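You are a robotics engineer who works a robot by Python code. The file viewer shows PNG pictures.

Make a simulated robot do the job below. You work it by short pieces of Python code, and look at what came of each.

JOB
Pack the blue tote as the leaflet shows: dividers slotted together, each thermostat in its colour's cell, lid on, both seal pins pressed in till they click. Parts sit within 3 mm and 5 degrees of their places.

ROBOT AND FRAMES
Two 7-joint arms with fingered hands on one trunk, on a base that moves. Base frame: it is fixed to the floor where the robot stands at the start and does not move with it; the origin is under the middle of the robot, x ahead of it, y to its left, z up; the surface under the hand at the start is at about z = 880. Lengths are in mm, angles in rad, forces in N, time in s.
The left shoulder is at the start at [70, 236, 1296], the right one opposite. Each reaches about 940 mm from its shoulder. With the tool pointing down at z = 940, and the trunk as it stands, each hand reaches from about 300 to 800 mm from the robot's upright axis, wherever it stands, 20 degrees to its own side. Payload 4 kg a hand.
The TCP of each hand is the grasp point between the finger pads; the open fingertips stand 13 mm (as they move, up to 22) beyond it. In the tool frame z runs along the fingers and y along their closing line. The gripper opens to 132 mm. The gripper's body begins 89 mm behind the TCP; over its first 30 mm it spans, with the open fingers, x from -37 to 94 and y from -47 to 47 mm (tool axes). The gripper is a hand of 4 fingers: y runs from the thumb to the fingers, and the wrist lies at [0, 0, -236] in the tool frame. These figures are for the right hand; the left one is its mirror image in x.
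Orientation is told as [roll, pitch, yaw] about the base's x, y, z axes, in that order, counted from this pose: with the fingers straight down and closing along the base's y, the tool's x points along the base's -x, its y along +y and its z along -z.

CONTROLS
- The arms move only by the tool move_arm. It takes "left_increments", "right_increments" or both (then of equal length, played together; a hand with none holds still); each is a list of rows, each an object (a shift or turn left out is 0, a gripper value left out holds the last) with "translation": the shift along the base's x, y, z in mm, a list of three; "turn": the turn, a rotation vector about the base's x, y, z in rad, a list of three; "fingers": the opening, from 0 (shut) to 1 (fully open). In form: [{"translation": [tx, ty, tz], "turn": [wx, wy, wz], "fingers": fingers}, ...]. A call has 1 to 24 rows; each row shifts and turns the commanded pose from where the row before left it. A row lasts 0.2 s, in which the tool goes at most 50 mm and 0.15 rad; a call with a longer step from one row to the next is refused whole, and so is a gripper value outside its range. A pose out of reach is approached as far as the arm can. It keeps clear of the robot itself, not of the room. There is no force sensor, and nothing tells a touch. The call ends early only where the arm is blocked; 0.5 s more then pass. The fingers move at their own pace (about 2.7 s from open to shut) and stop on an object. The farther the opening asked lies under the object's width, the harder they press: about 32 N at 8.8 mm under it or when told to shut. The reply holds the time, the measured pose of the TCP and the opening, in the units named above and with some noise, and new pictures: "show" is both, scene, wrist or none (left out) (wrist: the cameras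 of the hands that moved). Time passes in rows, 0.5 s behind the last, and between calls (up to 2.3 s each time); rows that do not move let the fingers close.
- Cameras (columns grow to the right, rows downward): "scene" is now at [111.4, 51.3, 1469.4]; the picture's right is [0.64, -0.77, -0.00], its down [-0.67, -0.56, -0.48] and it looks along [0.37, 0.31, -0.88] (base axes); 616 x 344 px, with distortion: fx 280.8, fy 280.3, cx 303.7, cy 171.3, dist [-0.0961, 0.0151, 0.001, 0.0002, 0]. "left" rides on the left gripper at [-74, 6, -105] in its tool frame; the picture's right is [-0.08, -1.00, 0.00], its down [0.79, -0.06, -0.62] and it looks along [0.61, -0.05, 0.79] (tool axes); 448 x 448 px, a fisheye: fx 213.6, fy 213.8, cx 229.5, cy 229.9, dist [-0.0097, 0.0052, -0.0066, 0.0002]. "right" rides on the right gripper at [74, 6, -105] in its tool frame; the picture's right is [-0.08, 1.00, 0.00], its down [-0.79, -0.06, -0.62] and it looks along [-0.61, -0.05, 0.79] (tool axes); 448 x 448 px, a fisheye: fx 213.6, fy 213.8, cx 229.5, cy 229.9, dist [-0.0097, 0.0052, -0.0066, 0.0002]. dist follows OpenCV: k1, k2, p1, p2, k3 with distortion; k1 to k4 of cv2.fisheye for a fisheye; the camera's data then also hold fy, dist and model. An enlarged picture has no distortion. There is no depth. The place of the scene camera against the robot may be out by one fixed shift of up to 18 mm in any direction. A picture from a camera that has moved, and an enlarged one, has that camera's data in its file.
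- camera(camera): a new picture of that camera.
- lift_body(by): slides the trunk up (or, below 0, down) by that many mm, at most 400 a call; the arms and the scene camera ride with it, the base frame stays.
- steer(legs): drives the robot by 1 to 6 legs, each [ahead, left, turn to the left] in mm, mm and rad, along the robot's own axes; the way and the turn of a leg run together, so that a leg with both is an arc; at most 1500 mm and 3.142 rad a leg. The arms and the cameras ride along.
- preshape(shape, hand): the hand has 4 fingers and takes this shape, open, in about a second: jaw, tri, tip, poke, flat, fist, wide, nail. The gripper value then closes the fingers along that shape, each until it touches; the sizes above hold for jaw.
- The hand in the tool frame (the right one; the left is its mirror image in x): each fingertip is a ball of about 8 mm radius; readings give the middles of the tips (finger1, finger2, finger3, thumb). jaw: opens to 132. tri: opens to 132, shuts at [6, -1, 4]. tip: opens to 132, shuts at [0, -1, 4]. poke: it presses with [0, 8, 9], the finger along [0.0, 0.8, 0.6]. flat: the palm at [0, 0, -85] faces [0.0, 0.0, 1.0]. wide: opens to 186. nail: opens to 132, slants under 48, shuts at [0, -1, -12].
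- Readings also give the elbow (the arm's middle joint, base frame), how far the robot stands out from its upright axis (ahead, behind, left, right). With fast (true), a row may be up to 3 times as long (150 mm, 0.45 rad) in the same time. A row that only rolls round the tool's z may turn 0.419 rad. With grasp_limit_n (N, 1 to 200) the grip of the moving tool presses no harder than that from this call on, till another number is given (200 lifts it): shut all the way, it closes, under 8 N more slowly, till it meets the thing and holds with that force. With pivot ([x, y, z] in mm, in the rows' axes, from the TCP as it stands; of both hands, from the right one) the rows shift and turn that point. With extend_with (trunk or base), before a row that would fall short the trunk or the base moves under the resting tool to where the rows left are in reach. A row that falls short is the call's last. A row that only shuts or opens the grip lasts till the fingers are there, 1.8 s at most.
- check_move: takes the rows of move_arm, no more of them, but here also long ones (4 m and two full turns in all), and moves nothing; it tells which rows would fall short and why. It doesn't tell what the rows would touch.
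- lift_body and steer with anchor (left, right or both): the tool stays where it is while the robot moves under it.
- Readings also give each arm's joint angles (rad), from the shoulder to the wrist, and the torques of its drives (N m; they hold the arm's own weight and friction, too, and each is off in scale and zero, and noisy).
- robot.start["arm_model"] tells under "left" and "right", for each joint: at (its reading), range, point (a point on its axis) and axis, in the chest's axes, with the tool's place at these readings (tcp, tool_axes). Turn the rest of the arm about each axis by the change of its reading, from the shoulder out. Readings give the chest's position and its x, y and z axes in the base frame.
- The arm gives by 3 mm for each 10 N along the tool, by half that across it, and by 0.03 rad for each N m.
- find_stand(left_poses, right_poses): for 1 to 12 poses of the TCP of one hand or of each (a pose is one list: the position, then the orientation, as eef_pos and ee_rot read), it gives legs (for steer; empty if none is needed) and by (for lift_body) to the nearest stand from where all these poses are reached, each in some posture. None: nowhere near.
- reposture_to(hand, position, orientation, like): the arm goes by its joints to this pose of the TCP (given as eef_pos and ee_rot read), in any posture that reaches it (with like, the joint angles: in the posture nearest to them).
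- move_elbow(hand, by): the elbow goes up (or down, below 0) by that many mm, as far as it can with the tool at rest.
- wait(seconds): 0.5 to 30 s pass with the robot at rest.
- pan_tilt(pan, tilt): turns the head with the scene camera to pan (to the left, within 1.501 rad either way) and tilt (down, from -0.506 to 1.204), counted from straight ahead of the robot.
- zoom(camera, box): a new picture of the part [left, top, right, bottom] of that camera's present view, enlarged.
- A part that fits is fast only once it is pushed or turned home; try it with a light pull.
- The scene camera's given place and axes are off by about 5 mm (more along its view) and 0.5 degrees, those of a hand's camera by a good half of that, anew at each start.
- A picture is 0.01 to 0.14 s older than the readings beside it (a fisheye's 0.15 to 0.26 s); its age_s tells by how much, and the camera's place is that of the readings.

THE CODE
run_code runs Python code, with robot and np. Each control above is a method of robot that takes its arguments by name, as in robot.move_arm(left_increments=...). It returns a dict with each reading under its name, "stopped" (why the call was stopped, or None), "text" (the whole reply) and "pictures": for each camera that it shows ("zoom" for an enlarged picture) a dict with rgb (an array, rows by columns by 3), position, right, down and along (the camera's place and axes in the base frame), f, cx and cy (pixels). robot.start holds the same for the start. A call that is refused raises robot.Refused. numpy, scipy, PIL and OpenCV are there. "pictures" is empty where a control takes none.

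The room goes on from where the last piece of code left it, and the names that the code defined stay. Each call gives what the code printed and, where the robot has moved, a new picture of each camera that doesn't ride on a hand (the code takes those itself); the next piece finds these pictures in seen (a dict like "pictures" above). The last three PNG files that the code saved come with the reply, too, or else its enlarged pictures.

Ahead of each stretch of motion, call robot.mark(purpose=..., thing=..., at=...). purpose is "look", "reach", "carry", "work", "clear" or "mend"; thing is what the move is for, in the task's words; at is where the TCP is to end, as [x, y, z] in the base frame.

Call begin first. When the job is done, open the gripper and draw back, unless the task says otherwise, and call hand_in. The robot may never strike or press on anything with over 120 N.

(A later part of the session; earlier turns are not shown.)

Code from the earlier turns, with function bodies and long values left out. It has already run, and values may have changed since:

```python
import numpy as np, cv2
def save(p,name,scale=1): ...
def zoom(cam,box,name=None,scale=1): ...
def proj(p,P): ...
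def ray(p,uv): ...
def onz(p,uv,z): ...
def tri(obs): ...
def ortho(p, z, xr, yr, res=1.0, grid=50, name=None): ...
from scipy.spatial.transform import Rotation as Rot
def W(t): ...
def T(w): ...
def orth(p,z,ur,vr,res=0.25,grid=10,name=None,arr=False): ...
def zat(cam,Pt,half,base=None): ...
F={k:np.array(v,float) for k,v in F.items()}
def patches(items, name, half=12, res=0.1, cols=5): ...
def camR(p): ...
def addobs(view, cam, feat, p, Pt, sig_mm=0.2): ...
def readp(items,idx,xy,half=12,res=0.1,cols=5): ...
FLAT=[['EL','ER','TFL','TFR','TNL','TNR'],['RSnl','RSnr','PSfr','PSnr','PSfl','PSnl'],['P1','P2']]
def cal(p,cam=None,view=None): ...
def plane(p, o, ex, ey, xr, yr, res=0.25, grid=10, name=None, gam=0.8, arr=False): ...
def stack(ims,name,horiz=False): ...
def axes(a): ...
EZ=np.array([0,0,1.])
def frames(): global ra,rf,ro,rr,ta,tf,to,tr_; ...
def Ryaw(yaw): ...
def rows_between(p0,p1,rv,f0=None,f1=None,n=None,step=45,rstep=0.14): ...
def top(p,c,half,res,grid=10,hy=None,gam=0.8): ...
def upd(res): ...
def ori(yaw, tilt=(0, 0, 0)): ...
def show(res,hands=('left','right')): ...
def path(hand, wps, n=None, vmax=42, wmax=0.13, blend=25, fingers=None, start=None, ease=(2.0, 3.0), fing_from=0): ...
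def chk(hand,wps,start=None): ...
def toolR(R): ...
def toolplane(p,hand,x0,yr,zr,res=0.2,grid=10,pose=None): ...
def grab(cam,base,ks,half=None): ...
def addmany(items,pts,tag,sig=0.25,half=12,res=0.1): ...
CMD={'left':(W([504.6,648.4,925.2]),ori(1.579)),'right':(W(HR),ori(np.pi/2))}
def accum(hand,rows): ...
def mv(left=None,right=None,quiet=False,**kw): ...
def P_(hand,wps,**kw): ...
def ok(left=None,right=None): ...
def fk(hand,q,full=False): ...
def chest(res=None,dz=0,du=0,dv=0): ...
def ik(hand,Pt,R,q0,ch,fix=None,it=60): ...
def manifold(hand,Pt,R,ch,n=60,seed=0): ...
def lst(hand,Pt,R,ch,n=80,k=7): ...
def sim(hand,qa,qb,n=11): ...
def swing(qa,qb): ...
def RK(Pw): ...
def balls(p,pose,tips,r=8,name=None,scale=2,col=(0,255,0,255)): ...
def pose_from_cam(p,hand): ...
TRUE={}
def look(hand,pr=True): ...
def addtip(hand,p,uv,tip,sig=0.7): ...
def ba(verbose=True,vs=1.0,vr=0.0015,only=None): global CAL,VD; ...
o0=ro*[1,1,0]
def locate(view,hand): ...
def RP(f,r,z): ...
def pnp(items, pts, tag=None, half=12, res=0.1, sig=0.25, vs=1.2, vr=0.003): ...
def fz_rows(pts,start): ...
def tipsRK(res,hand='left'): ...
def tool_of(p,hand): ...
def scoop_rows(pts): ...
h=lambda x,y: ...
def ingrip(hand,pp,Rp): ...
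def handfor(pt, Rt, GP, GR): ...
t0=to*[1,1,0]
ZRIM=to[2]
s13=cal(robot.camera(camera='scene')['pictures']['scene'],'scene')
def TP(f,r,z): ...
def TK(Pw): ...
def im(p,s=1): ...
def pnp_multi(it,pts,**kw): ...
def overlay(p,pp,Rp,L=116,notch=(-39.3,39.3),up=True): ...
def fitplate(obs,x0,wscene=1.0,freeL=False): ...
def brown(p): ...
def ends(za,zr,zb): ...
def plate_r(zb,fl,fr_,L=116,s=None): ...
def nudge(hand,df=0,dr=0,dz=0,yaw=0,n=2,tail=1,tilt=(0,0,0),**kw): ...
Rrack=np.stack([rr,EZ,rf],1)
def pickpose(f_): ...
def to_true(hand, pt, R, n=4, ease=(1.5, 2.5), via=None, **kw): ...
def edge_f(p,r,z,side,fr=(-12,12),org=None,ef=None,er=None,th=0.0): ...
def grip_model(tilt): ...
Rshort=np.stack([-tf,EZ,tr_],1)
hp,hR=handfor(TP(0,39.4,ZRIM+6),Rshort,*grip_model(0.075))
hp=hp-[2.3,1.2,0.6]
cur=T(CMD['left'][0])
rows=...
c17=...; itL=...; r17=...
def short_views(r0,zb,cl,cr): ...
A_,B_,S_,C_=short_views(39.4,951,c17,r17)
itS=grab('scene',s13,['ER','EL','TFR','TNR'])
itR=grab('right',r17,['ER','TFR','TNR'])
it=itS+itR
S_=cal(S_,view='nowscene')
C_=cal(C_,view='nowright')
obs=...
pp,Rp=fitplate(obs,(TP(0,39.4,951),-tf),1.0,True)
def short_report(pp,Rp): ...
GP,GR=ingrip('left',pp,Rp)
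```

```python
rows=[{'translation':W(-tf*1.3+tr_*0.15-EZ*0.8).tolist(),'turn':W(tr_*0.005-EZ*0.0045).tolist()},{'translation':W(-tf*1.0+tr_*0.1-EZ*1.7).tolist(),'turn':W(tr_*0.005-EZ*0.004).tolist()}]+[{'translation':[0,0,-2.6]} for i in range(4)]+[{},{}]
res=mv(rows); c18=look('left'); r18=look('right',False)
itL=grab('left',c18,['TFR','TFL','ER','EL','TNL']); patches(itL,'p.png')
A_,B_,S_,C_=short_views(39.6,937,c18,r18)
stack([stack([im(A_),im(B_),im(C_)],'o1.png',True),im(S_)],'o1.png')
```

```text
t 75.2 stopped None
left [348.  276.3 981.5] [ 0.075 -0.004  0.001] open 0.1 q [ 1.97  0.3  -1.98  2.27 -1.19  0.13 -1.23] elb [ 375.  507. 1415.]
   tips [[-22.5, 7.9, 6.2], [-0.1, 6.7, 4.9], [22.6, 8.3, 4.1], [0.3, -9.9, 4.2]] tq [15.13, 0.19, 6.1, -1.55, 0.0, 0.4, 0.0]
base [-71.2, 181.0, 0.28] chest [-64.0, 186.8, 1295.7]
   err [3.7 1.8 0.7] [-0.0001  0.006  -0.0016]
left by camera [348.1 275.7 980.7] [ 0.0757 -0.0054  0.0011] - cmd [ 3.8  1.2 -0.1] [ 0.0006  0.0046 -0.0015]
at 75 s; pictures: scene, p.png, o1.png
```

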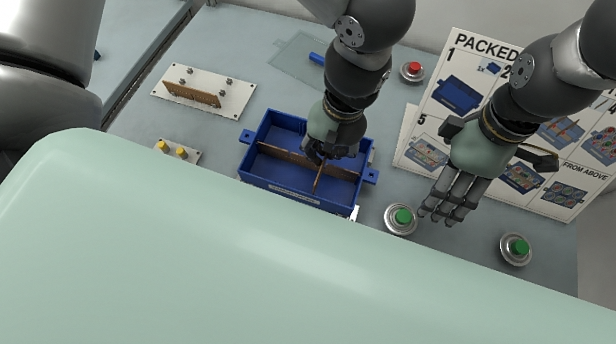

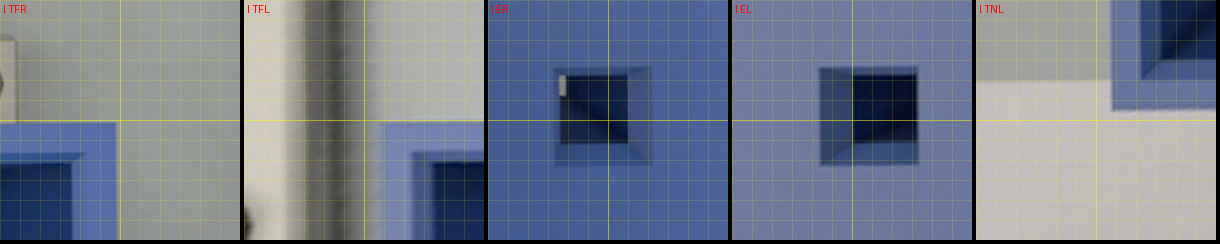

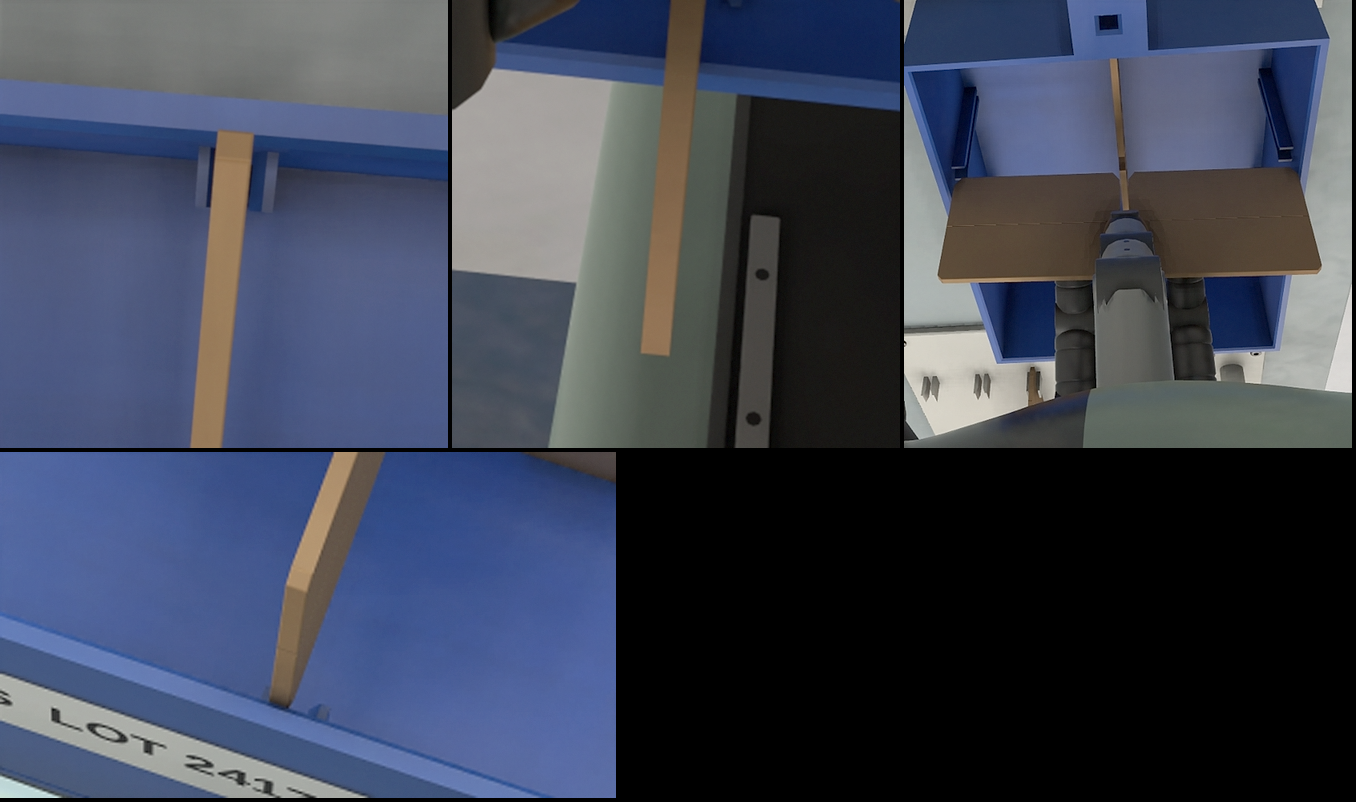

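```python
pnp(itL,[(116,122),(382,122),(603,116),(869,115),(1111,110)])
A_=cal(A_,view='nowleft'); B_=cal(B_,view='nowleft')
obs=[(A_,(215,157),(-74.5,50,-1.5)),(A_,(251,159),(-74.5,50,1.5)),(A_,(218,131),(-76.5,48,-1.5)),(A_,(253,133),(-76.5,48,1.5)),(A_,(191,445),(0,50,-1.5),0),
(B_,(189,353),(74.5,50,-1.5)),(B_,(217,356),(74.5,50,1.5)),
(S_,(286,133),(76.5,48,-1.5)),(S_,(305,139),(76.5,48,1.5)),(S_,(277,197),(76.5,25,-1.5)),(S_,(296,202),(76.5,25,1.5)),(S_,(270,248),(76.5,0,-1.5),1),(S_,(288,254),(76.5,0,1.5),1),
(C_,(62,179),(-73.5,0,1.5)),(C_,(387,168),(73.5,0,1.5)),(C_,(416,267),(76.5,48,1.5)),(C_,(35,277),(-76.5,48,1.5))]
pp,Rp=fitplate(obs,(TP(0,39.4,937),-tf),1.0,True); short_report(pp,Rp)
print('far ribs',TK(onz(A_,(202,180),ZRIM-10.5)),TK(onz(A_,(271,183),ZRIM-10.5)))
```

```text
view delta [0.  0.2 1.2] [ 0.5 -0.7 -0. ] res [0.02 0.09 0.04 0.03 0.06]
left located [348.2 275.9 981.8] [ 0.0761 -0.0062  0.0011] - cmd [3.9 1.4 1. ] [ 0.0011  0.0038 -0.0015]
res [0.52 0.6  0.36 0.39 0.2  0.43 0.43 0.16 0.28 0.41 0.12 0.33 0.05 1.41 0.63 0.68 0.71] dL -0.18
far/near bottom, far/near top [[75.2, 39.4, 936.5], [-77.7, 38.3, 940.4], [76.5, 40.1, 986.5], [-76.5, 38.9, 990.4]]
far ribs [ 74.   35.4 934.2] [ 74.3  44.1 934.2]
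at 75 s; pictures: none, as the robot has not moved
```

```python
rows=[{'translation':W(tf*0.7+tr_*0.8-EZ*0.5).tolist(),'turn':[0,0,0.006]},{'translation':[0,0,-1.5]}]+[{'translation':[0,0,-2.5]} for i in range(4)]+[{},{}]
res=mv(rows); c18=look('left'); r18=look('right',False)
A_,B_,S_,C_=short_views(39.6,925,c18,r18)
stack([stack([im(A_),im(B_),im(C_)],'o1.png',True),im(S_)],'o1.png')
```

```text
t 76.9 stopped None
left [346.5 275.4 968.8] [ 0.076 -0.005  0.011] open 0.7 q [ 1.94  0.29 -1.99  2.26 -1.18  0.1  -1.23] elb [ 377.  507. 1406.]
   tips [[-22.7, 8.4, 4.3], [-0.1, 6.7, 4.9], [23.2, 9.3, 5.9], [0.0, -8.2, 2.5]] tq [16.89, -0.22, 6.44, -2.14, -0.32, -0.19, 0.08]
base [-71.2, 181.0, 0.28] chest [-64.5, 186.6, 1295.7]
   err [1.5 1.7 0. ] [0.0009 0.005  0.0024]
left by camera [347.8 274.2 969.9] [ 0.0765 -0.0037  0.0103] - cmd [2.7 0.5 1.1] [0.0014 0.0063 0.0017]
at 77 s; pictures: scene, o1.png
```

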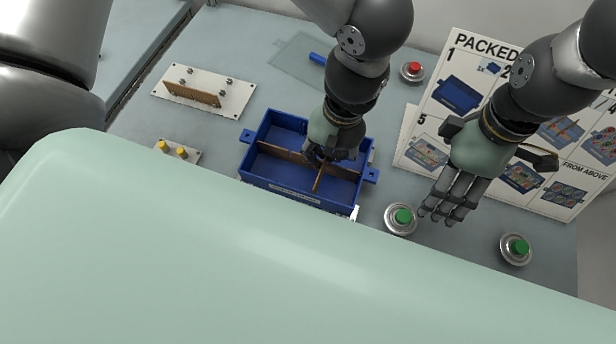

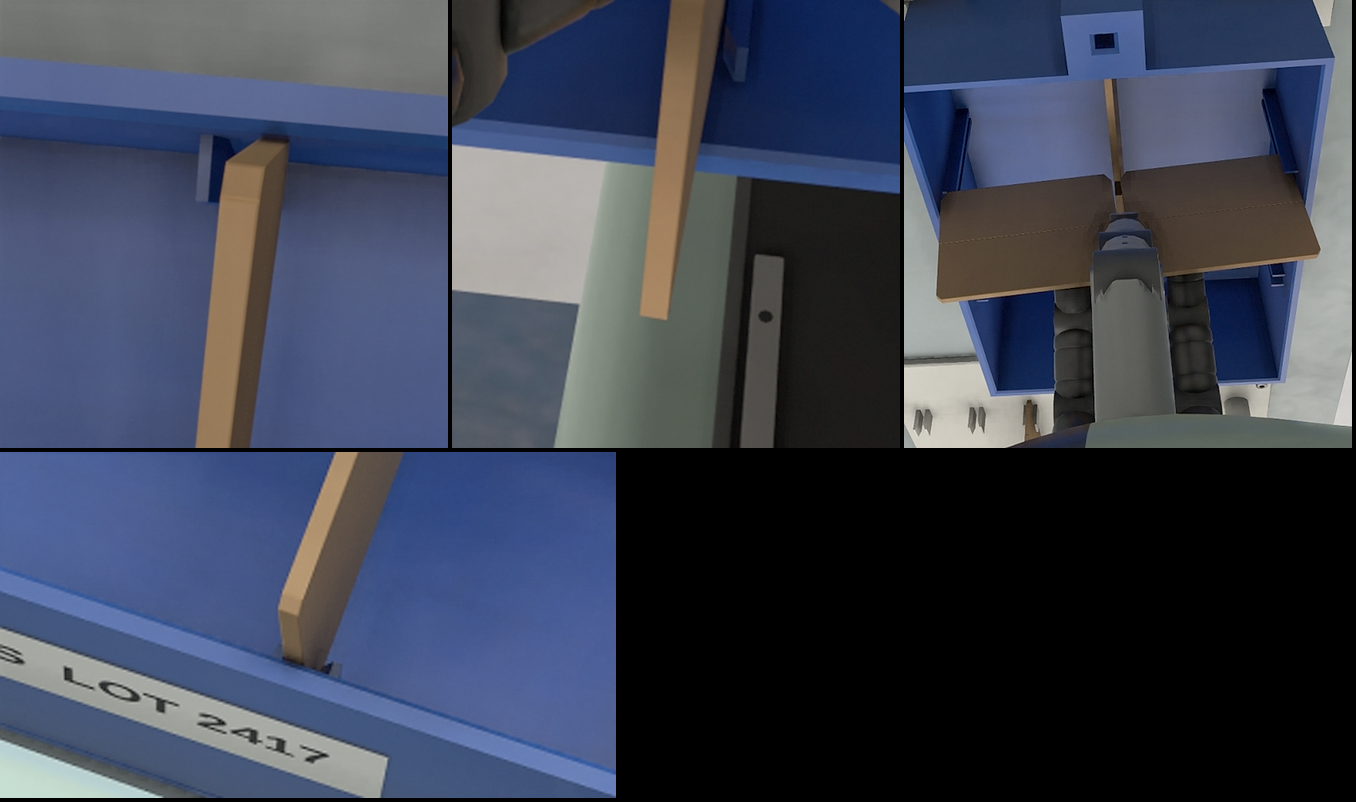

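```python
itL=grab('left',c18,['TFR','TFL','ER','EL','TNL']); itS=grab('scene',s13,['ER','EL','TFR','TNR']); itR=grab('right',r18,['ER','TFR','TNR']); it=itL+itS+itR; patches(it,'p.png')
zfar=cal(zat('right',TP(72,40,945),22,r18)); znear=cal(zat('right',TP(-72,40,940),22,r18)); zmid=cal(zat('right',TP(0,40,930),18,r18))
stack([im(zfar),im(zmid),im(znear)],'o1.png',True)
```

```text
at 77 s; pictures: p.png, o1.png
```

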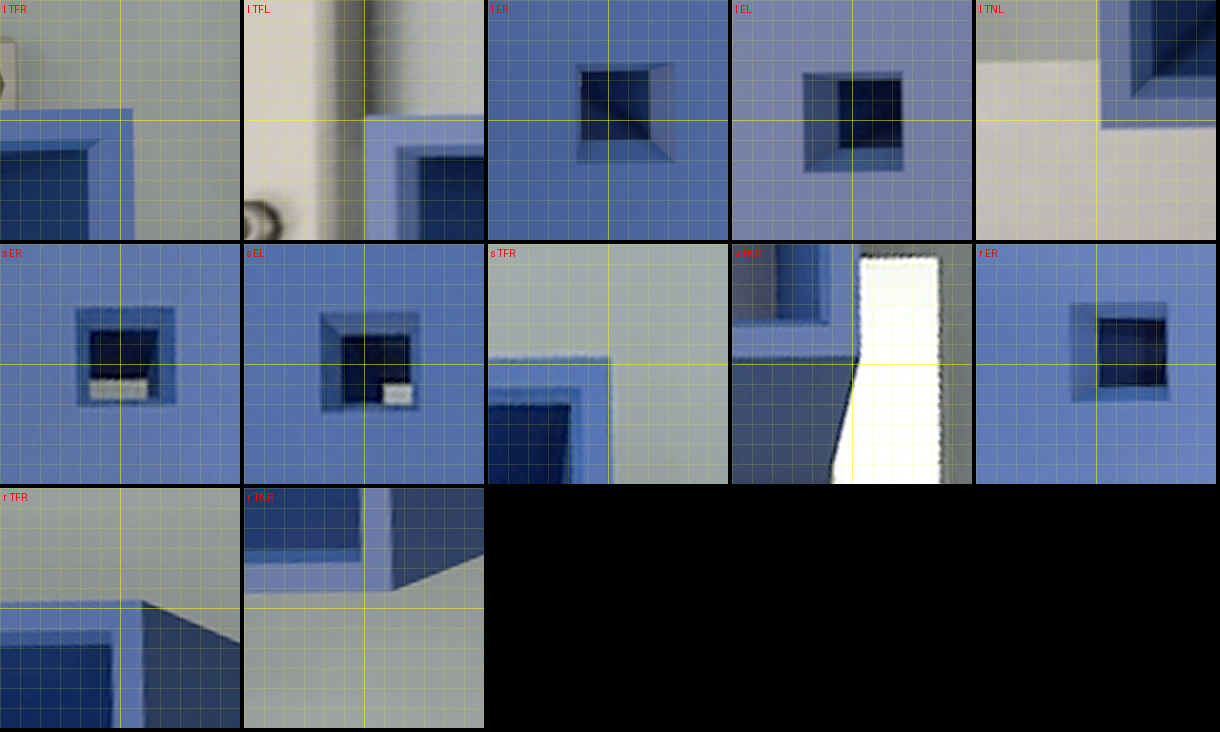

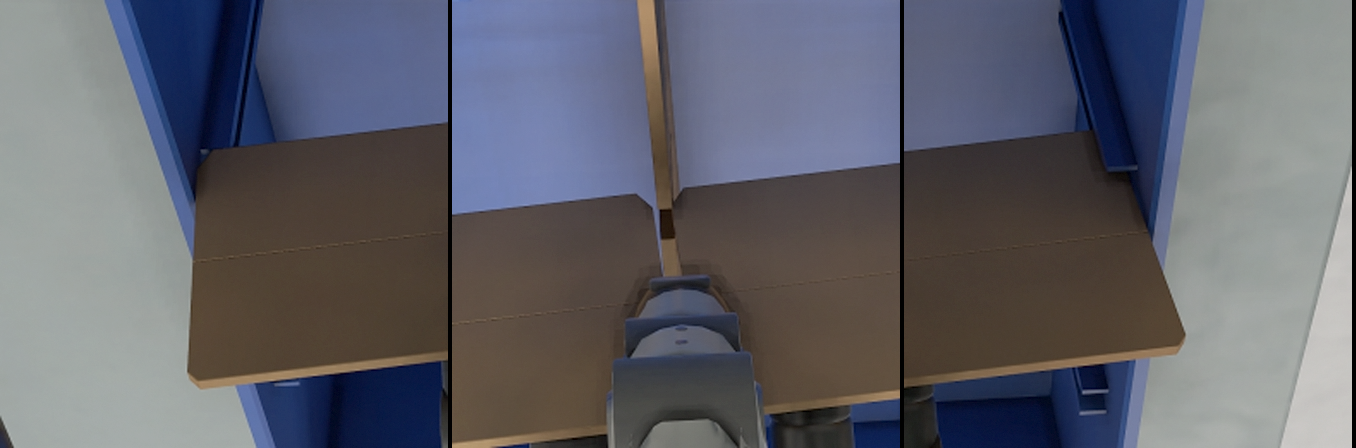

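```python
pnp_multi(it,[(133,109),(366,115),(626,113),(853,121),(1102,129),(125.5,356.5),(370,362),(611,357),(860,356),(1120,352),(143,600),(392,590)],vs=2,vr=0.005)
A_=cal(A_,view='nowleft'); B_=cal(B_,view='nowleft'); S_=cal(S_,view='nowscene'); zfar=cal(zfar,view='nowright'); znear=cal(znear,view='nowright')
obs=[(A_,(221,198),(-74.5,50,-1.5)),(A_,(257,201),(-74.5,50,1.5)),(A_,(227,161),(-76.5,48,-1.5)),(A_,(264,164),(-76.5,48,1.5)),(A_,(196,445),(0,50,-1.5),0),(A_,(250,445),(0,0,1.5),0),
(B_,(188,316),(74.5,50,-1.5)),(B_,(214,319),(74.5,50,1.5)),
(S_,(279,157),(76.5,48,-1.5)),(S_,(298,163),(76.5,48,1.5)),
(zfar,(211,150),(-73.5,0,1.5)),(zfar,(189,372),(-76.5,48,1.5)),(zfar,(195,260),(-76.5,25,1.5)),(znear,(281,336),(76.5,48,1.5)),(znear,(241,232),(76.5,25,1.5)),(znear,(2,151),(0,0,1.5),0)]
pp,Rp=fitplate(obs,(TP(0,39.4,927),-tf),1.0,True); short_report(pp,Rp)
print(ingrip('left',pp,Rp))
```

```text
view delta [-1.   1.3 -0.6] [-1.  -1.1 -2.9] res [0.1  0.11 0.06 0.12 0.22]
left located [346.9 275.6 969.2] [ 0.0755 -0.0049  0.0075] - cmd [1.9 1.9 0.4] [ 0.0004  0.0052 -0.0011]
view delta [-0.8  0.9  0.8] [ 2.2  2.5 -0.3] res [0.01 0.02 0.05]
right located [ 344.3   73.4 1042.8] [ 0.0031 -0.0012  1.5741] - cmd [-0.7 -1.6  2.8] [0.0012 0.0031 0.0033]
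view delta [-0.6  0.7  0.1] [ 0.6  0.1 -2. ] res [0.03 0.03 0.09 0.11]
res [0.14 0.21 0.23 0.29 0.06 0.1  0.19 0.41 0.48 0.23 0.28 0.46 0.55 0.25 0.34 0.05] dL -0.03
far/near bottom, far/near top [[77.5, 43.0, 933.2], [-74.9, 39.7, 920.1], [73.3, 40.5, 983.0], [-79.1, 37.2, 969.9]]
(array([-3.12814359, -5.55212533, 42.21887467]), array([[ 0.99656531,  0.0797651 ,  0.02225105],
       [ 0.01217452,  0.12465513, -0.99212543],
       [ 0.08191069, -0.98898869, -0.12325588]]))
at 77 s; pictures: none, as the robot has not moved
```

```python
robot.mark(purpose='mend',thing='first short divider (far end on a rib)',at=W(TP(0,39.4,947)).tolist())
rows=[{'translation':W(EZ*2.0).tolist()},{'translation':W(EZ*2.0-tr_*0.4).tolist(),'turn':[0,0,0.005]},{'translation':W(EZ*1.0-tr_*0.4).tolist(),'turn':[0,0,0.005]},{},{},{}]
res=mv(rows); c18=look('left'); r18=look('right',False)
A_,B_,S_,C_=short_views(39.6,928,c18,r18)
itL=grab('left',c18,['TFR','TFL','ER','EL','TNL']); itS=grab('scene',s13,['ER','EL','TFR','TNR']); itR=grab('right',r18,['ER','TFR','TNR']); it=itL+itS+itR; patches(it,'p.png')
zfar=cal(zat('right',TP(72,40,950),24,r18)); znear=cal(zat('right',TP(-72,40,945),24,r18))
stack([stack([im(A_),im(B_),im(zfar)],'o1.png',True),stack([im(S_),im(znear)],'o1.png',True)],'o1.png')
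```

```text
t 78.2 stopped None
left [347.8 276.2 974.3] [ 0.075 -0.004  0.019] open 0.1 q [ 1.96  0.29 -2.    2.26 -1.17  0.12 -1.22] elb [ 372.  505. 1414.]
   tips [[-22.7, 8.4, 4.3], [-0.1, 6.7, 4.9], [23.0, 8.2, 5.1], [0.9, -10.6, 3.5]] tq [15.95, 0.35, 6.24, -1.66, -0.25, 0.21, 0.09]
base [-71.2, 181.0, 0.28] chest [-65.2, 186.8, 1296.7]
   err [2.8 1.7 0.5] [-0.0002  0.006   0.0004]
left by camera [348.5 274.1 974.1] [ 0.0758 -0.0048  0.0188] - cmd [ 3.5 -0.4  0.3] [0.0006 0.0052 0.0002]
at 78 s; pictures: scene, p.png, o1.png
```

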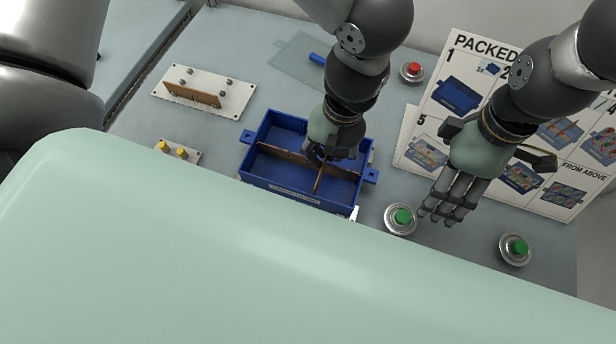

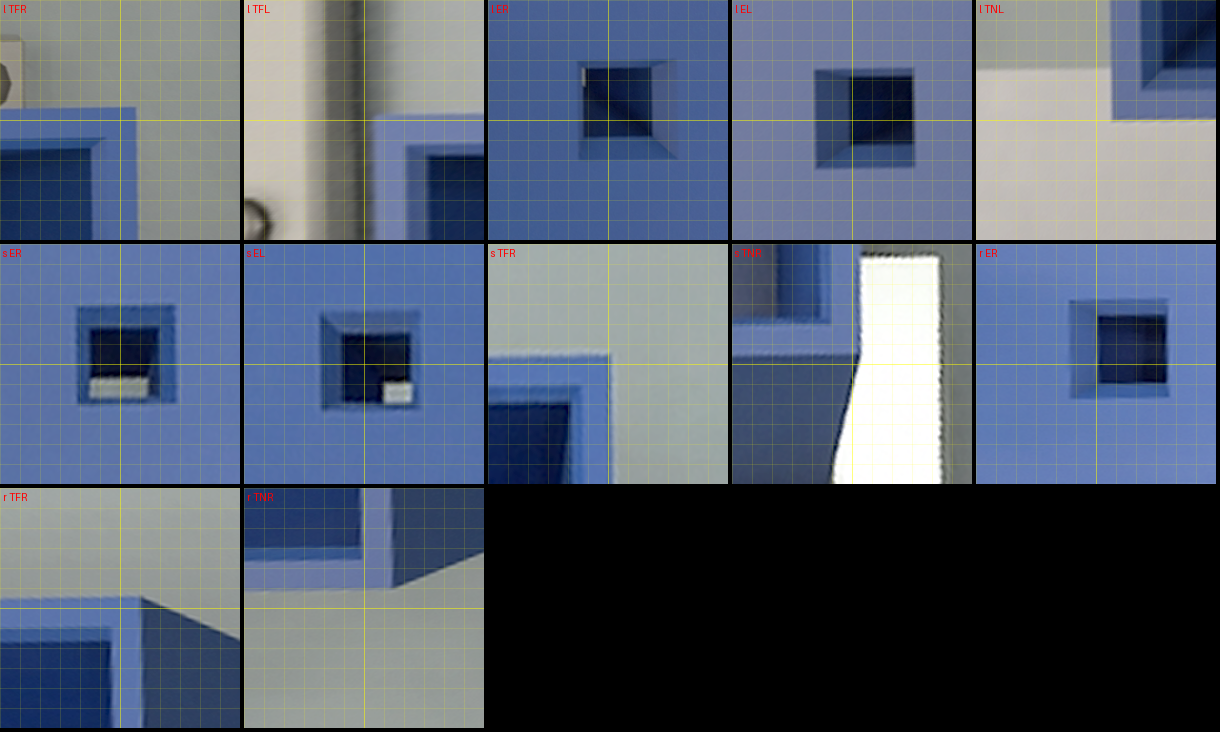

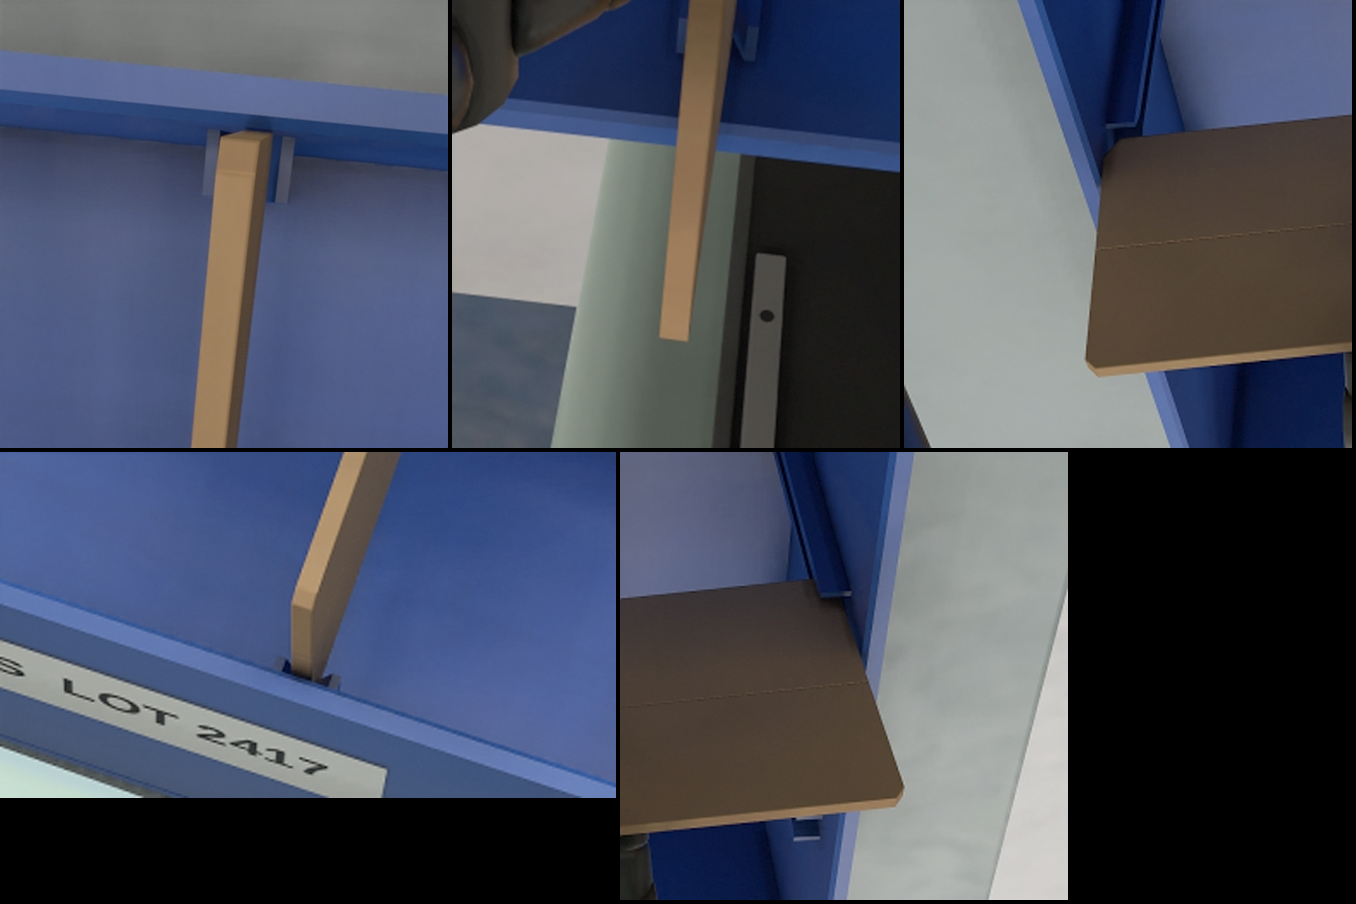

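```python
pnp_multi(it,[(136,107),(376,115),(628,110),(865,118),(1112,121),(126,354.5),(371,360),(611,355),(861,354),(1119,348),(142,597),(392,588)],vs=2,vr=0.005)
A_=cal(A_,view='nowleft'); B_=cal(B_,view='nowleft'); S_=cal(S_,view='nowscene'); zfar=cal(zfar,view='nowright'); znear=cal(znear,view='nowright')
obs=[(A_,(217,172),(-74.5,50,-1.5)),(A_,(252,175),(-74.5,50,1.5)),(A_,(222,137),(-76.5,48,-1.5)),(A_,(257,140),(-76.5,48,1.5)),(A_,(191,445),(0,50,-1.5),0),(A_,(238,445),(0,0,1.5),0),
(B_,(208,338),(74.5,50,-1.5)),(B_,(236,341),(74.5,50,1.5)),
(S_,(292,150),(76.5,48,-1.5)),(S_,(311,156),(76.5,48,1.5)),
(zfar,(215,140),(-73.5,0,1.5)),(zfar,(182,360),(-76.5,48,1.5)),(zfar,(192,249),(-76.5,25,1.5)),(znear,(283,337),(76.5,48,1.5)),(znear,(246,230),(76.5,25,1.5)),(znear,(2,146),(0,0,1.5),0)]
pp,Rp=fitplate(obs,(TP(0,39.4,930),-tf),1.0,True); short_report(pp,Rp)
GP,GR=ingrip('left',pp,Rp); print(GP.round(2),GR.round(4))
```

```text
view delta [-1.1  1.4 -0.3] [ 0.5 -0.8 -3.3] res [0.07 0.08 0.04 0.02 0.1 ]
left located [347.5 275.9 973.7] [ 0.0763 -0.0057  0.0155] - cmd [ 2.5  1.4 -0. ] [ 0.0011  0.0044 -0.0031]
view delta [-1.2  0.9  0.7] [ 2.2  2.5 -0.9] res [0.1  0.03 0.07]
right located [ 344.1   73.3 1042.6] [ 0.0033 -0.0011  1.5735] - cmd [-0.9 -1.7  2.6] [0.0011 0.0033 0.0027]
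view delta [-0.7  0.9  0.2] [ 0.5  0.3 -2.1] res [0.03 0.05 0.13 0.13]
res [0.21 0.23 0.25 0.23 0.04 0.15 0.15 0.23 0.21 0.09 0.21 0.35 0.31 0.23 0.22 0.12] dL -0.03
far/near bottom, far/near top [[77.4, 40.5, 934.9], [-75.4, 40.1, 926.6], [74.7, 39.3, 984.9], [-78.1, 38.9, 976.5]]
[-2.18 -4.81 42.73] [[ 0.9988  0.0489  0.0081]
 [ 0.0032  0.0994 -0.995 ]
 [ 0.0494 -0.9938 -0.0991]]
at 78 s; pictures: none, as the robot has not moved
```

```python
Rshort=np.stack([-tf,EZ,tr_],1)
R1_=Rot.from_rotvec(tr_*0.045).as_matrix()@Rshort
print('check: far end higher by',(R1_@np.array([-153,0,0]))[2].round(1))
w1=handfor(TP(0.8,39.6,930.0),R1_,GP,GR); w2=handfor(TP(0.0,39.6,923),Rshort,GP,GR)
print(T(TRUE['left'][0]).round(1),w1[0].round(1),w2[0].round(1))
r1=path('left',[w1],start=TRUE['left'],n=2,ease=(1,1)); r2=path('left',[w2],start=(W(w1[0]),w1[1]),n=5,ease=(1,1))
robot.mark(purpose='carry',thing='first short divider',at=W(TP(0,39.4,947)).tolist())
res=mv(r1+r2+[{},{}]); c18=look('left'); r18=look('right',False)
A_,B_,S_,C_=short_views(39.6,923,c18,r18)
stack([stack([im(A_),im(B_),im(C_)],'o1.png',True),im(S_)],'o1.png')
```

```text
check: far end higher by 6.9
[347.5 275.9 973.7] [347.7 275.5 973. ] [348.8 275.5 966. ]
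t 80.1 stopped None
left [347.8 274.9 966.3] [0.096 0.048 0.024] open 0.1 q [ 1.93  0.28 -2.01  2.2  -1.18  0.16 -1.26] elb [ 380.  501. 1405.]
   tips [[-22.7, 8.4, 4.3], [-0.1, 6.7, 4.9], [23.0, 8.2, 5.1], [0.9, -10.6, 3.5]] tq [16.43, 0.43, 6.7, -1.95, -0.27, 0.3, 0.03]
base [-71.2, 181.0, 0.28] chest [-65.2, 186.7, 1296.7]
   err [1.4 0.7 0.2] [-0.0027  0.0035  0.0019]
left by camera [350.  276.7 967.1] [0.0969 0.0465 0.0243] - cmd [3.6 2.5 1. ] [-0.0017  0.002   0.0022]
at 80 s; pictures: scene, o1.png
```

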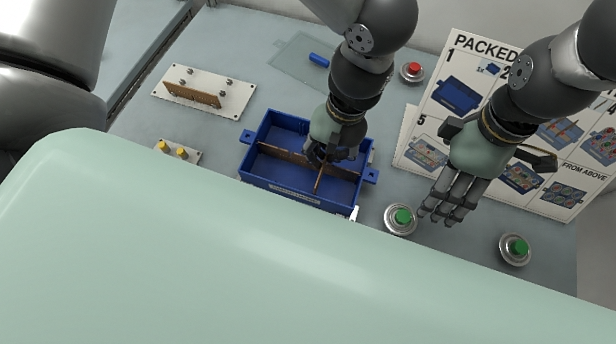

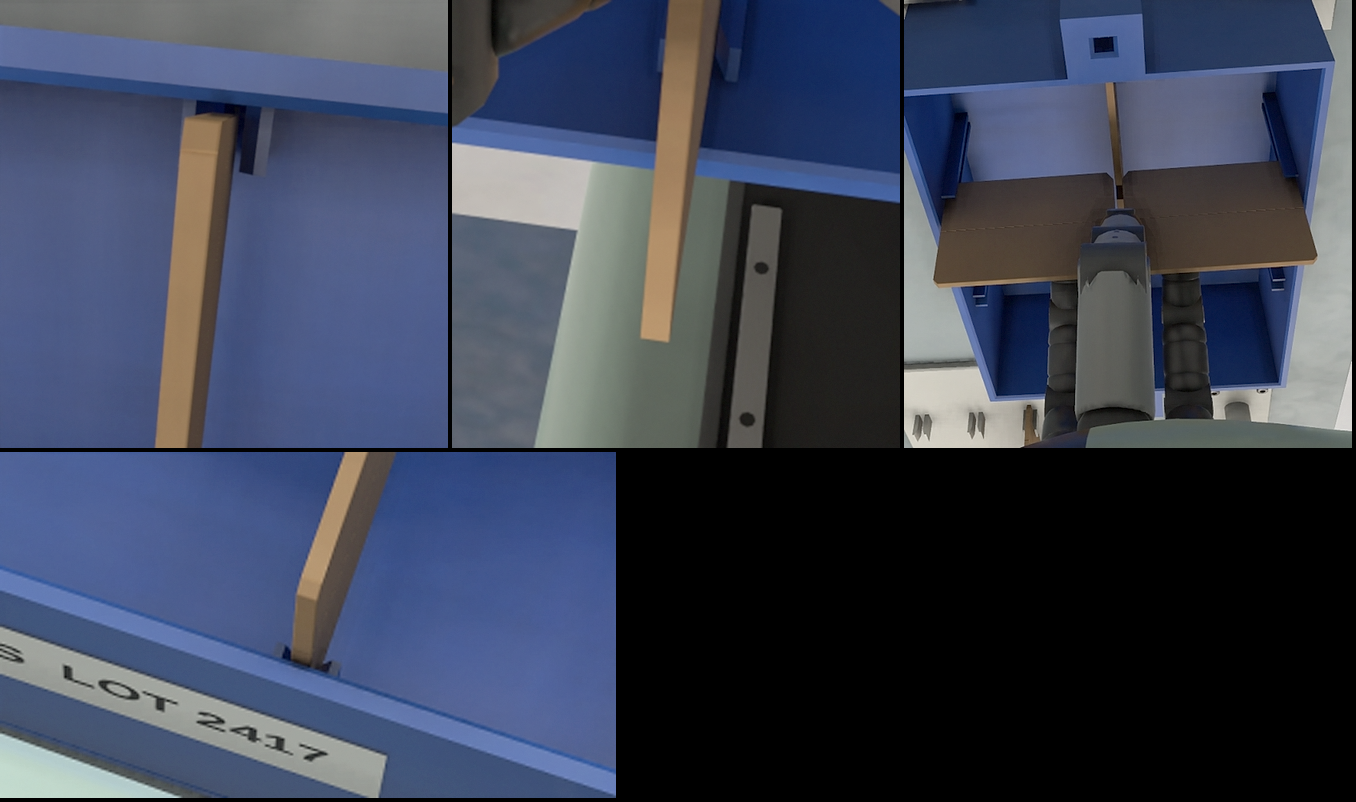

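```python
rows=[{'translation':[0,0,-d]} for d in (2,3,3.5,3.5,3,2)]+[{}]
res=mv(rows); r18=look('right',False)
C1=cal(zat('right',TP(0,39.6,925),88,r18))
res=mv([{'fingers':12/132},{},{}],grasp_limit_n=20); c18=look('left'); r18=look('right',False)
C2=cal(zat('right',TP(0,39.6,925),88,r18)); zz=cal(zat('scene',TP(0,39,935),80,s13))
stack([stack([im(C1),im(C2)],'o1.png',True),im(zz).resize((1232,692))],'o1.png')
```

```text
t 81.6 stopped None
left [349.7 274.6 949.8] [0.096 0.05  0.025] open 0.1 q [ 1.9   0.26 -2.04  2.18 -1.16  0.12 -1.27] elb [ 388.  497. 1391.]
   tips [[-22.7, 8.4, 4.3], [-0.1, 6.7, 4.9], [23.0, 8.2, 5.1], [0.2, -9.1, 3.1]] tq [17.19, 0.21, 6.05, -1.62, -0.25, 0.25, 0.03]
base [-71.2, 181.0, 0.28] chest [-65.3, 186.5, 1296.8]
   err [3.4 0.5 0.7] [-0.0028  0.0055  0.0029]
t 83.2 stopped None
left [349.5 275.  950.2] [0.095 0.048 0.023] open 13.6 q [ 1.9   0.26 -2.04  2.18 -1.16  0.12 -1.27] elb [ 383.  499. 1391.]
   tips [[-23.4, 13.4, 4.9], [-0.5, 14.1, 5.8], [22.8, 13.7, 6.1], [0.4, -17.0, 3.4]] tq [16.26, 0.23, 5.49, -1.59, -0.04, 0.2, 0.06]
base [-71.2, 181.0, 0.28] chest [-65.4, 186.6, 1296.7]
   err [3.1 0.8 1.1] [-0.0037  0.0034  0.001 ]
left by camera [349.  275.4 951.1] [0.0946 0.0465 0.0237] - cmd [2.6 1.2 2. ] [-0.004   0.0019  0.0017]
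at 83 s; pictures: scene, o1.png
```

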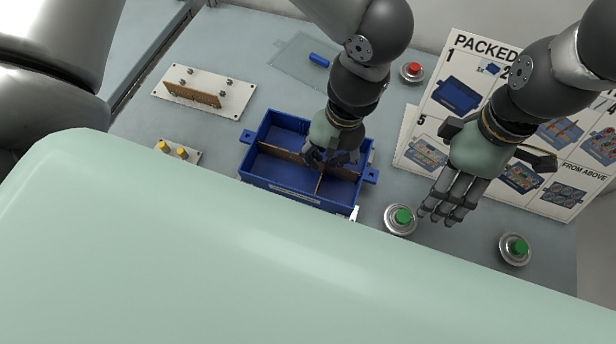

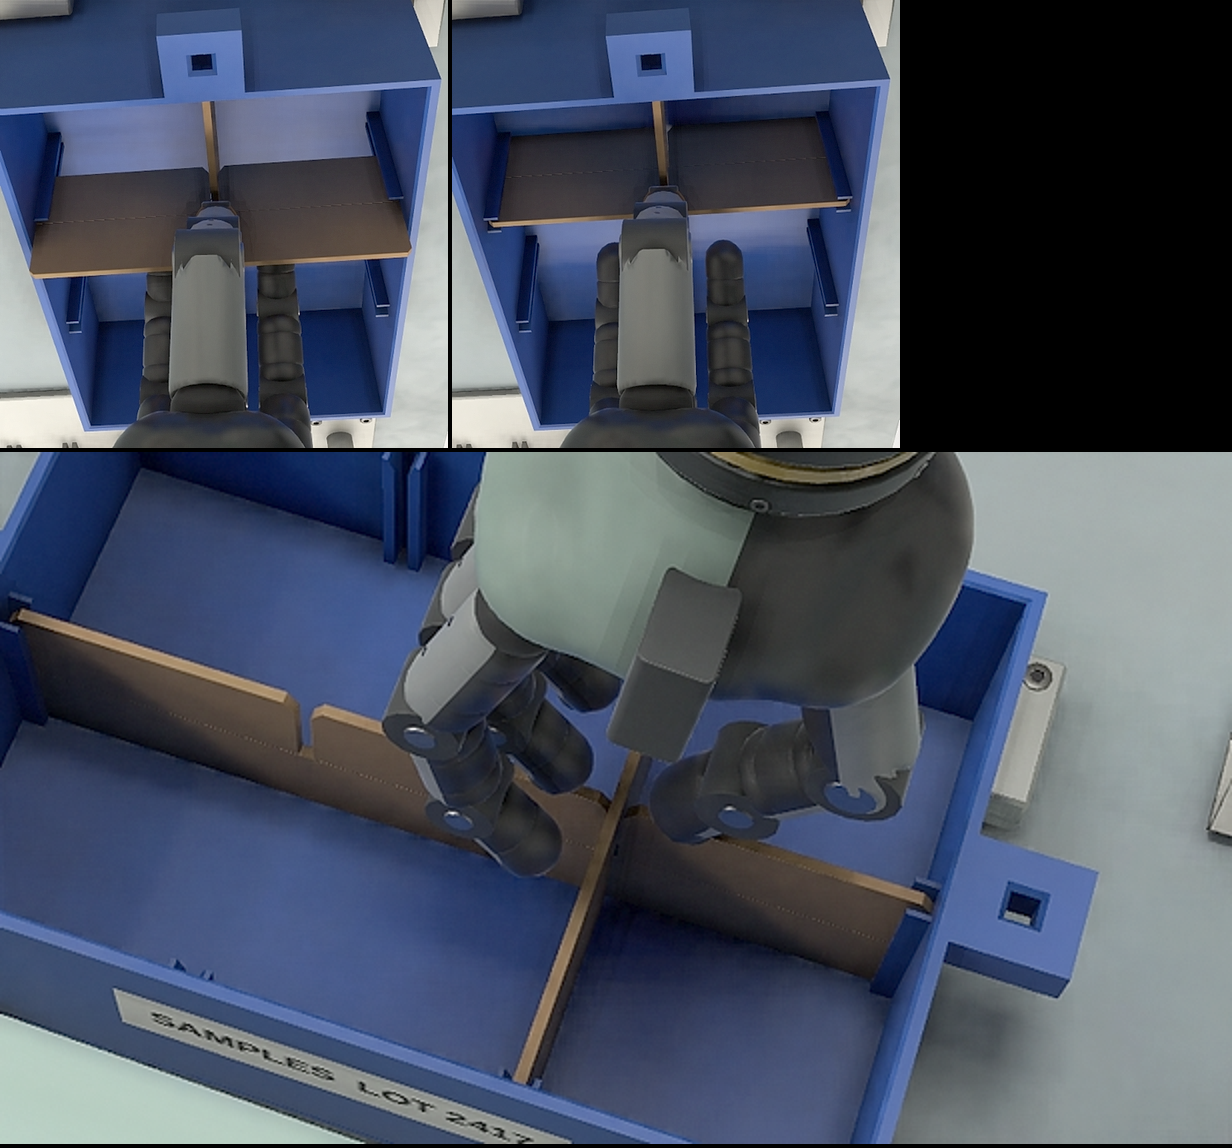

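```python
def pickpose(f_,tilt=0.095): return handfor(RP(f_,0,885),Rrack,*grip_model(tilt))
hp,hR=pickpose(10.3); cur=T(CMD['left'][0]); hov=hp-np.array([2.0,1.0,0.0])+[0,0,27]
rows=P_('left',[(cur+[0,0,45],),(hov+[0,0,32],hR),(hov,)],vmax=40,wmax=0.135,blend=[22,22],ease=(2,3))+[{}]
print(len(rows))
if ok(rows):
    robot.mark(purpose='reach',thing='second short divider',at=W(hp).tolist())
    res=mv(rows); c15=look('left'); save(c15,'l.png',2); s19=cal(robot.camera(camera='scene')['pictures']['scene'],'scene')
    it=grab('left',c15,['RSfl','RSfr','RSnl','PSfl'])+grab('scene',s19,['RSnr','RSfr','PSfr','EL','ER','TFL','TFR','TNL','TNR']); patches(it,'p.png')
```

```text
16
t 87.6 stopped None
left [422.6 647.3 957.5] [0.1   0.003 1.586] open 10.4 q [ 2.09  1.19 -2.32  1.82 -1.35  0.17 -0.99] elb [ 194.  744. 1353.]
   tips [[-23.4, 13.4, 4.9], [-0.5, 14.1, 5.8], [22.8, 13.7, 6.1], [-0.4, -16.4, 3.9]] tq [14.23, -7.31, 7.57, -1.53, -0.4, 0.14, 0.07]
base [-71.2, 181.0, 0.28] chest [-65.3, 187.3, 1293.9]
   err [0.3 2.7 1.9] [-0.0031  0.005   0.0039]
left by camera [424.6 648.5 957.7] [0.1007 0.0023 1.586 ] - cmd [2.3 3.9 2.1] [-0.0024  0.0056  0.0039]
at 88 s; pictures: scene, l.png, p.png
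```

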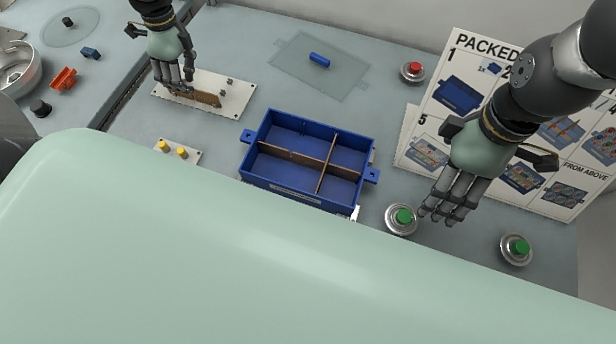

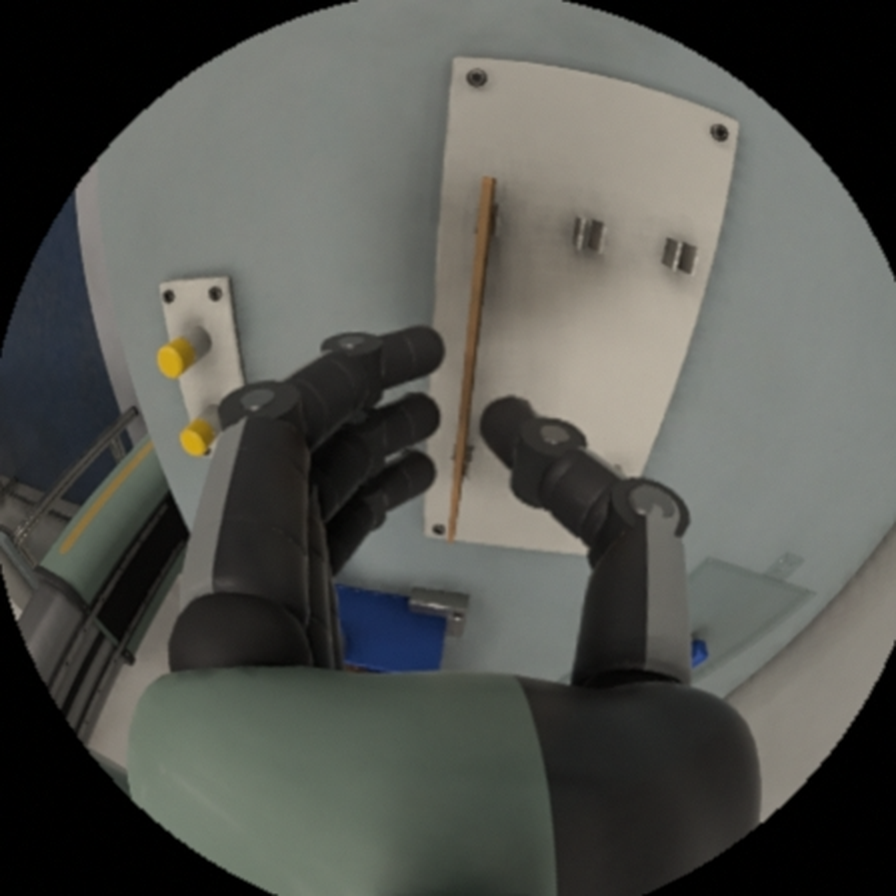

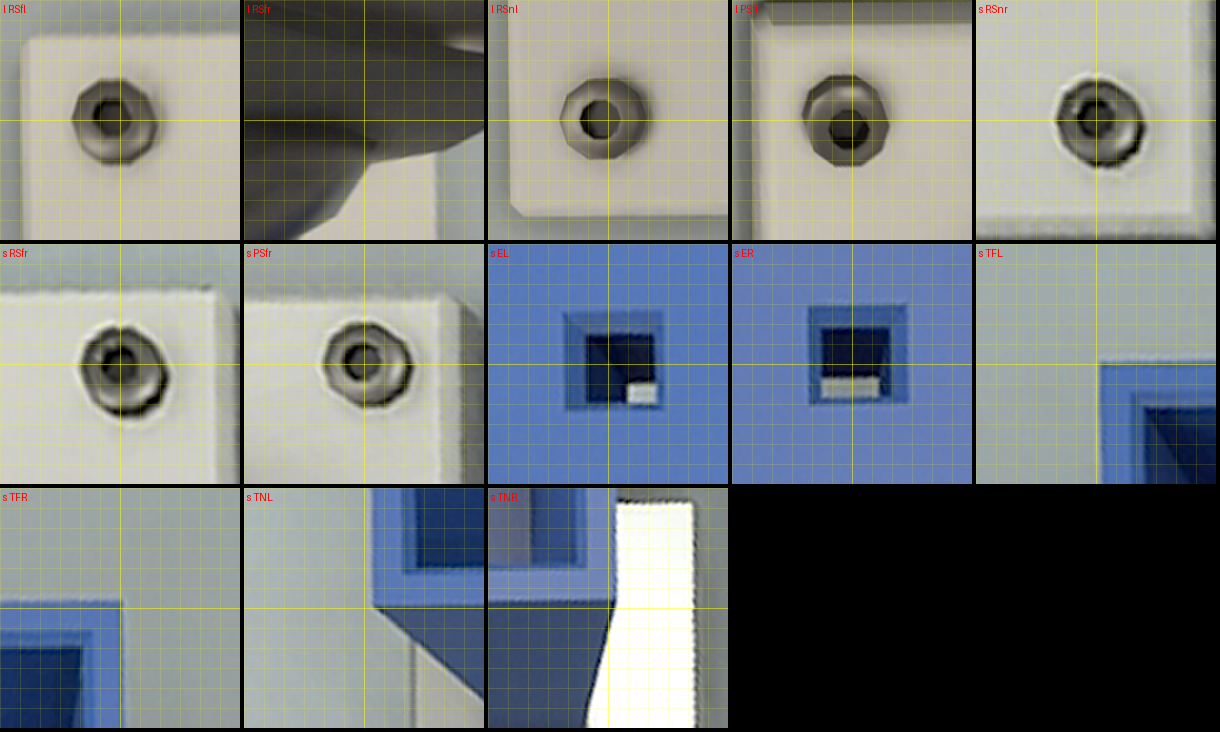

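```python
def shift_tote(du,dv,dyaw):
    global t0
    c0=to.copy(); Rz=Rot.from_euler('z',dyaw).as_matrix()
    for k in FLAT[0]: F[k]=c0+Rz@(F[k]-c0)+[du,dv,0]
    frames(); t0=to*[1,1,0]
shift_tote(0.45,-0.65,0.0027)
pnp_multi(it,[(112,117),None,(600,120),(849,129),(1095,118),(118,364),(362,362),(613,361),(858,354),(1100,362),(122,601),(373,606),(617,601)])
zq=cal(zat('left',RP(10,-60,935),25,c15),view='nowleft'); zq2=cal(zat('left',RP(10,60,935),30,c15),view='nowleft')
fm=[edge_f(q,r_,935,-1,(0,20),o0,rf,rr,0.14)+1.5 for q,r_ in ((zq,-50),(zq2,65))]; print('divider top at f',np.round(fm,1))
if abs(np.mean(fm)-10.3)<1.2:
    hp,hR=pickpose(np.mean(fm))
    res=mv(to_true('left',hp,hR,n=5,via=hp+[0,0,18],blend=5))
    res=mv([{'fingers':0},{}],grasp_limit_n=4.5); look('left')
    robot.mark(purpose='carry',thing='second short divider',at=W(TP(0,-39.4,947)).tolist())
    res=mv([{'translation':[0,0,d]} for d in (2,4,6,7,5)]+[{}])
    c16=look('left'); save(c16,'l.png',2)
```

```text
rack 0.0113 [414.7 645.5 886.6] tote 0.0138 [348.9 314.  944.7]
view delta [-0.1 -0.6 -0.8] [-0.1 -0.9  0.3] res [0.05 0.1  0.08]
left located [424.6 647.9 956.9] [0.0997 0.0024 1.5863] - cmd [2.3 3.3 1.3] [-0.0025  0.0047  0.0042]
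view delta [-0.2  0.3  0.1] [-0.7 -0.1 -0.1] res [0.09 0.13 0.08 0.11 0.13 0.04 0.16 0.09 0.18]
divider top at f [10.2 10.2]
t 88.9 stopped None
left [423.9 644.4 926.8] [ 0.094 -0.001  1.577] open 10.4 q [ 2.01  1.18 -2.33  1.81 -1.28  0.13 -0.99] elb [ 203.  748. 1340.]
   tips [[-23.4, 13.4, 4.9], [-0.5, 14.1, 5.8], [22.8, 13.7, 6.1], [-0.4, -16.4, 3.9]] tq [13.64, -7.36, 7.79, -1.64, -0.23, 0.25, 0.06]
base [-71.2, 181.0, 0.28] chest [-65.3, 187.4, 1293.9]
   err [ 1.9  2.1 -0.5] [-0.0014  0.0037 -0.001 ]
t 90.2 stopped None
left [423.9 644.4 926.9] [ 0.094 -0.001  1.577] open 0.0 q [ 2.01  1.18 -2.33  1.81 -1.28  0.13 -0.99] elb [ 203.  748. 1340.]
   tips [[-23.7, 6.8, 6.6], [-0.4, 7.0, 6.1], [23.0, 7.1, 5.8], [-0.4, -10.5, 4.0]] tq [13.77, -7.07, 7.68, -1.72, -0.26, 0.22, 0.07]
base [-71.2, 181.0, 0.28] chest [-65.3, 187.4, 1293.9]
   err [ 1.9  2.1 -0.4] [-0.0014  0.0037 -0.001 ]
left by camera [424.8 643.8 928.1] [ 0.093  -0.0011  1.5779] - cmd [2.8 1.4 0.8] [-0.0013  0.0027 -0.0001]
t 91.8 stopped None
left [422.2 643.4 952.9] [ 0.094 -0.001  1.577] open 0.0 q [ 2.06  1.19 -2.3   1.83 -1.35  0.15 -0.99] elb [ 197.  747. 1347.]
   tips [[-23.7, 6.8, 6.6], [-0.4, 7.0, 6.1], [23.0, 7.1, 5.8], [-0.4, -10.5, 4.0]] tq [14.72, -6.7, 7.84, -1.14, -0.31, 0.16, 0.07]
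base [-71.2, 181.0, 0.28] chest [-65.2, 187.4, 1293.9]
   err [0.3 1.  1.6] [-0.0014  0.0037 -0.001 ]
left by camera [423.5 644.8 954.7] [0.092  0.0009 1.5783] - cmd [1.5 2.5 3.4] [-0.0033  0.0017  0.0003]
at 92 s; pictures: scene, l.png
```

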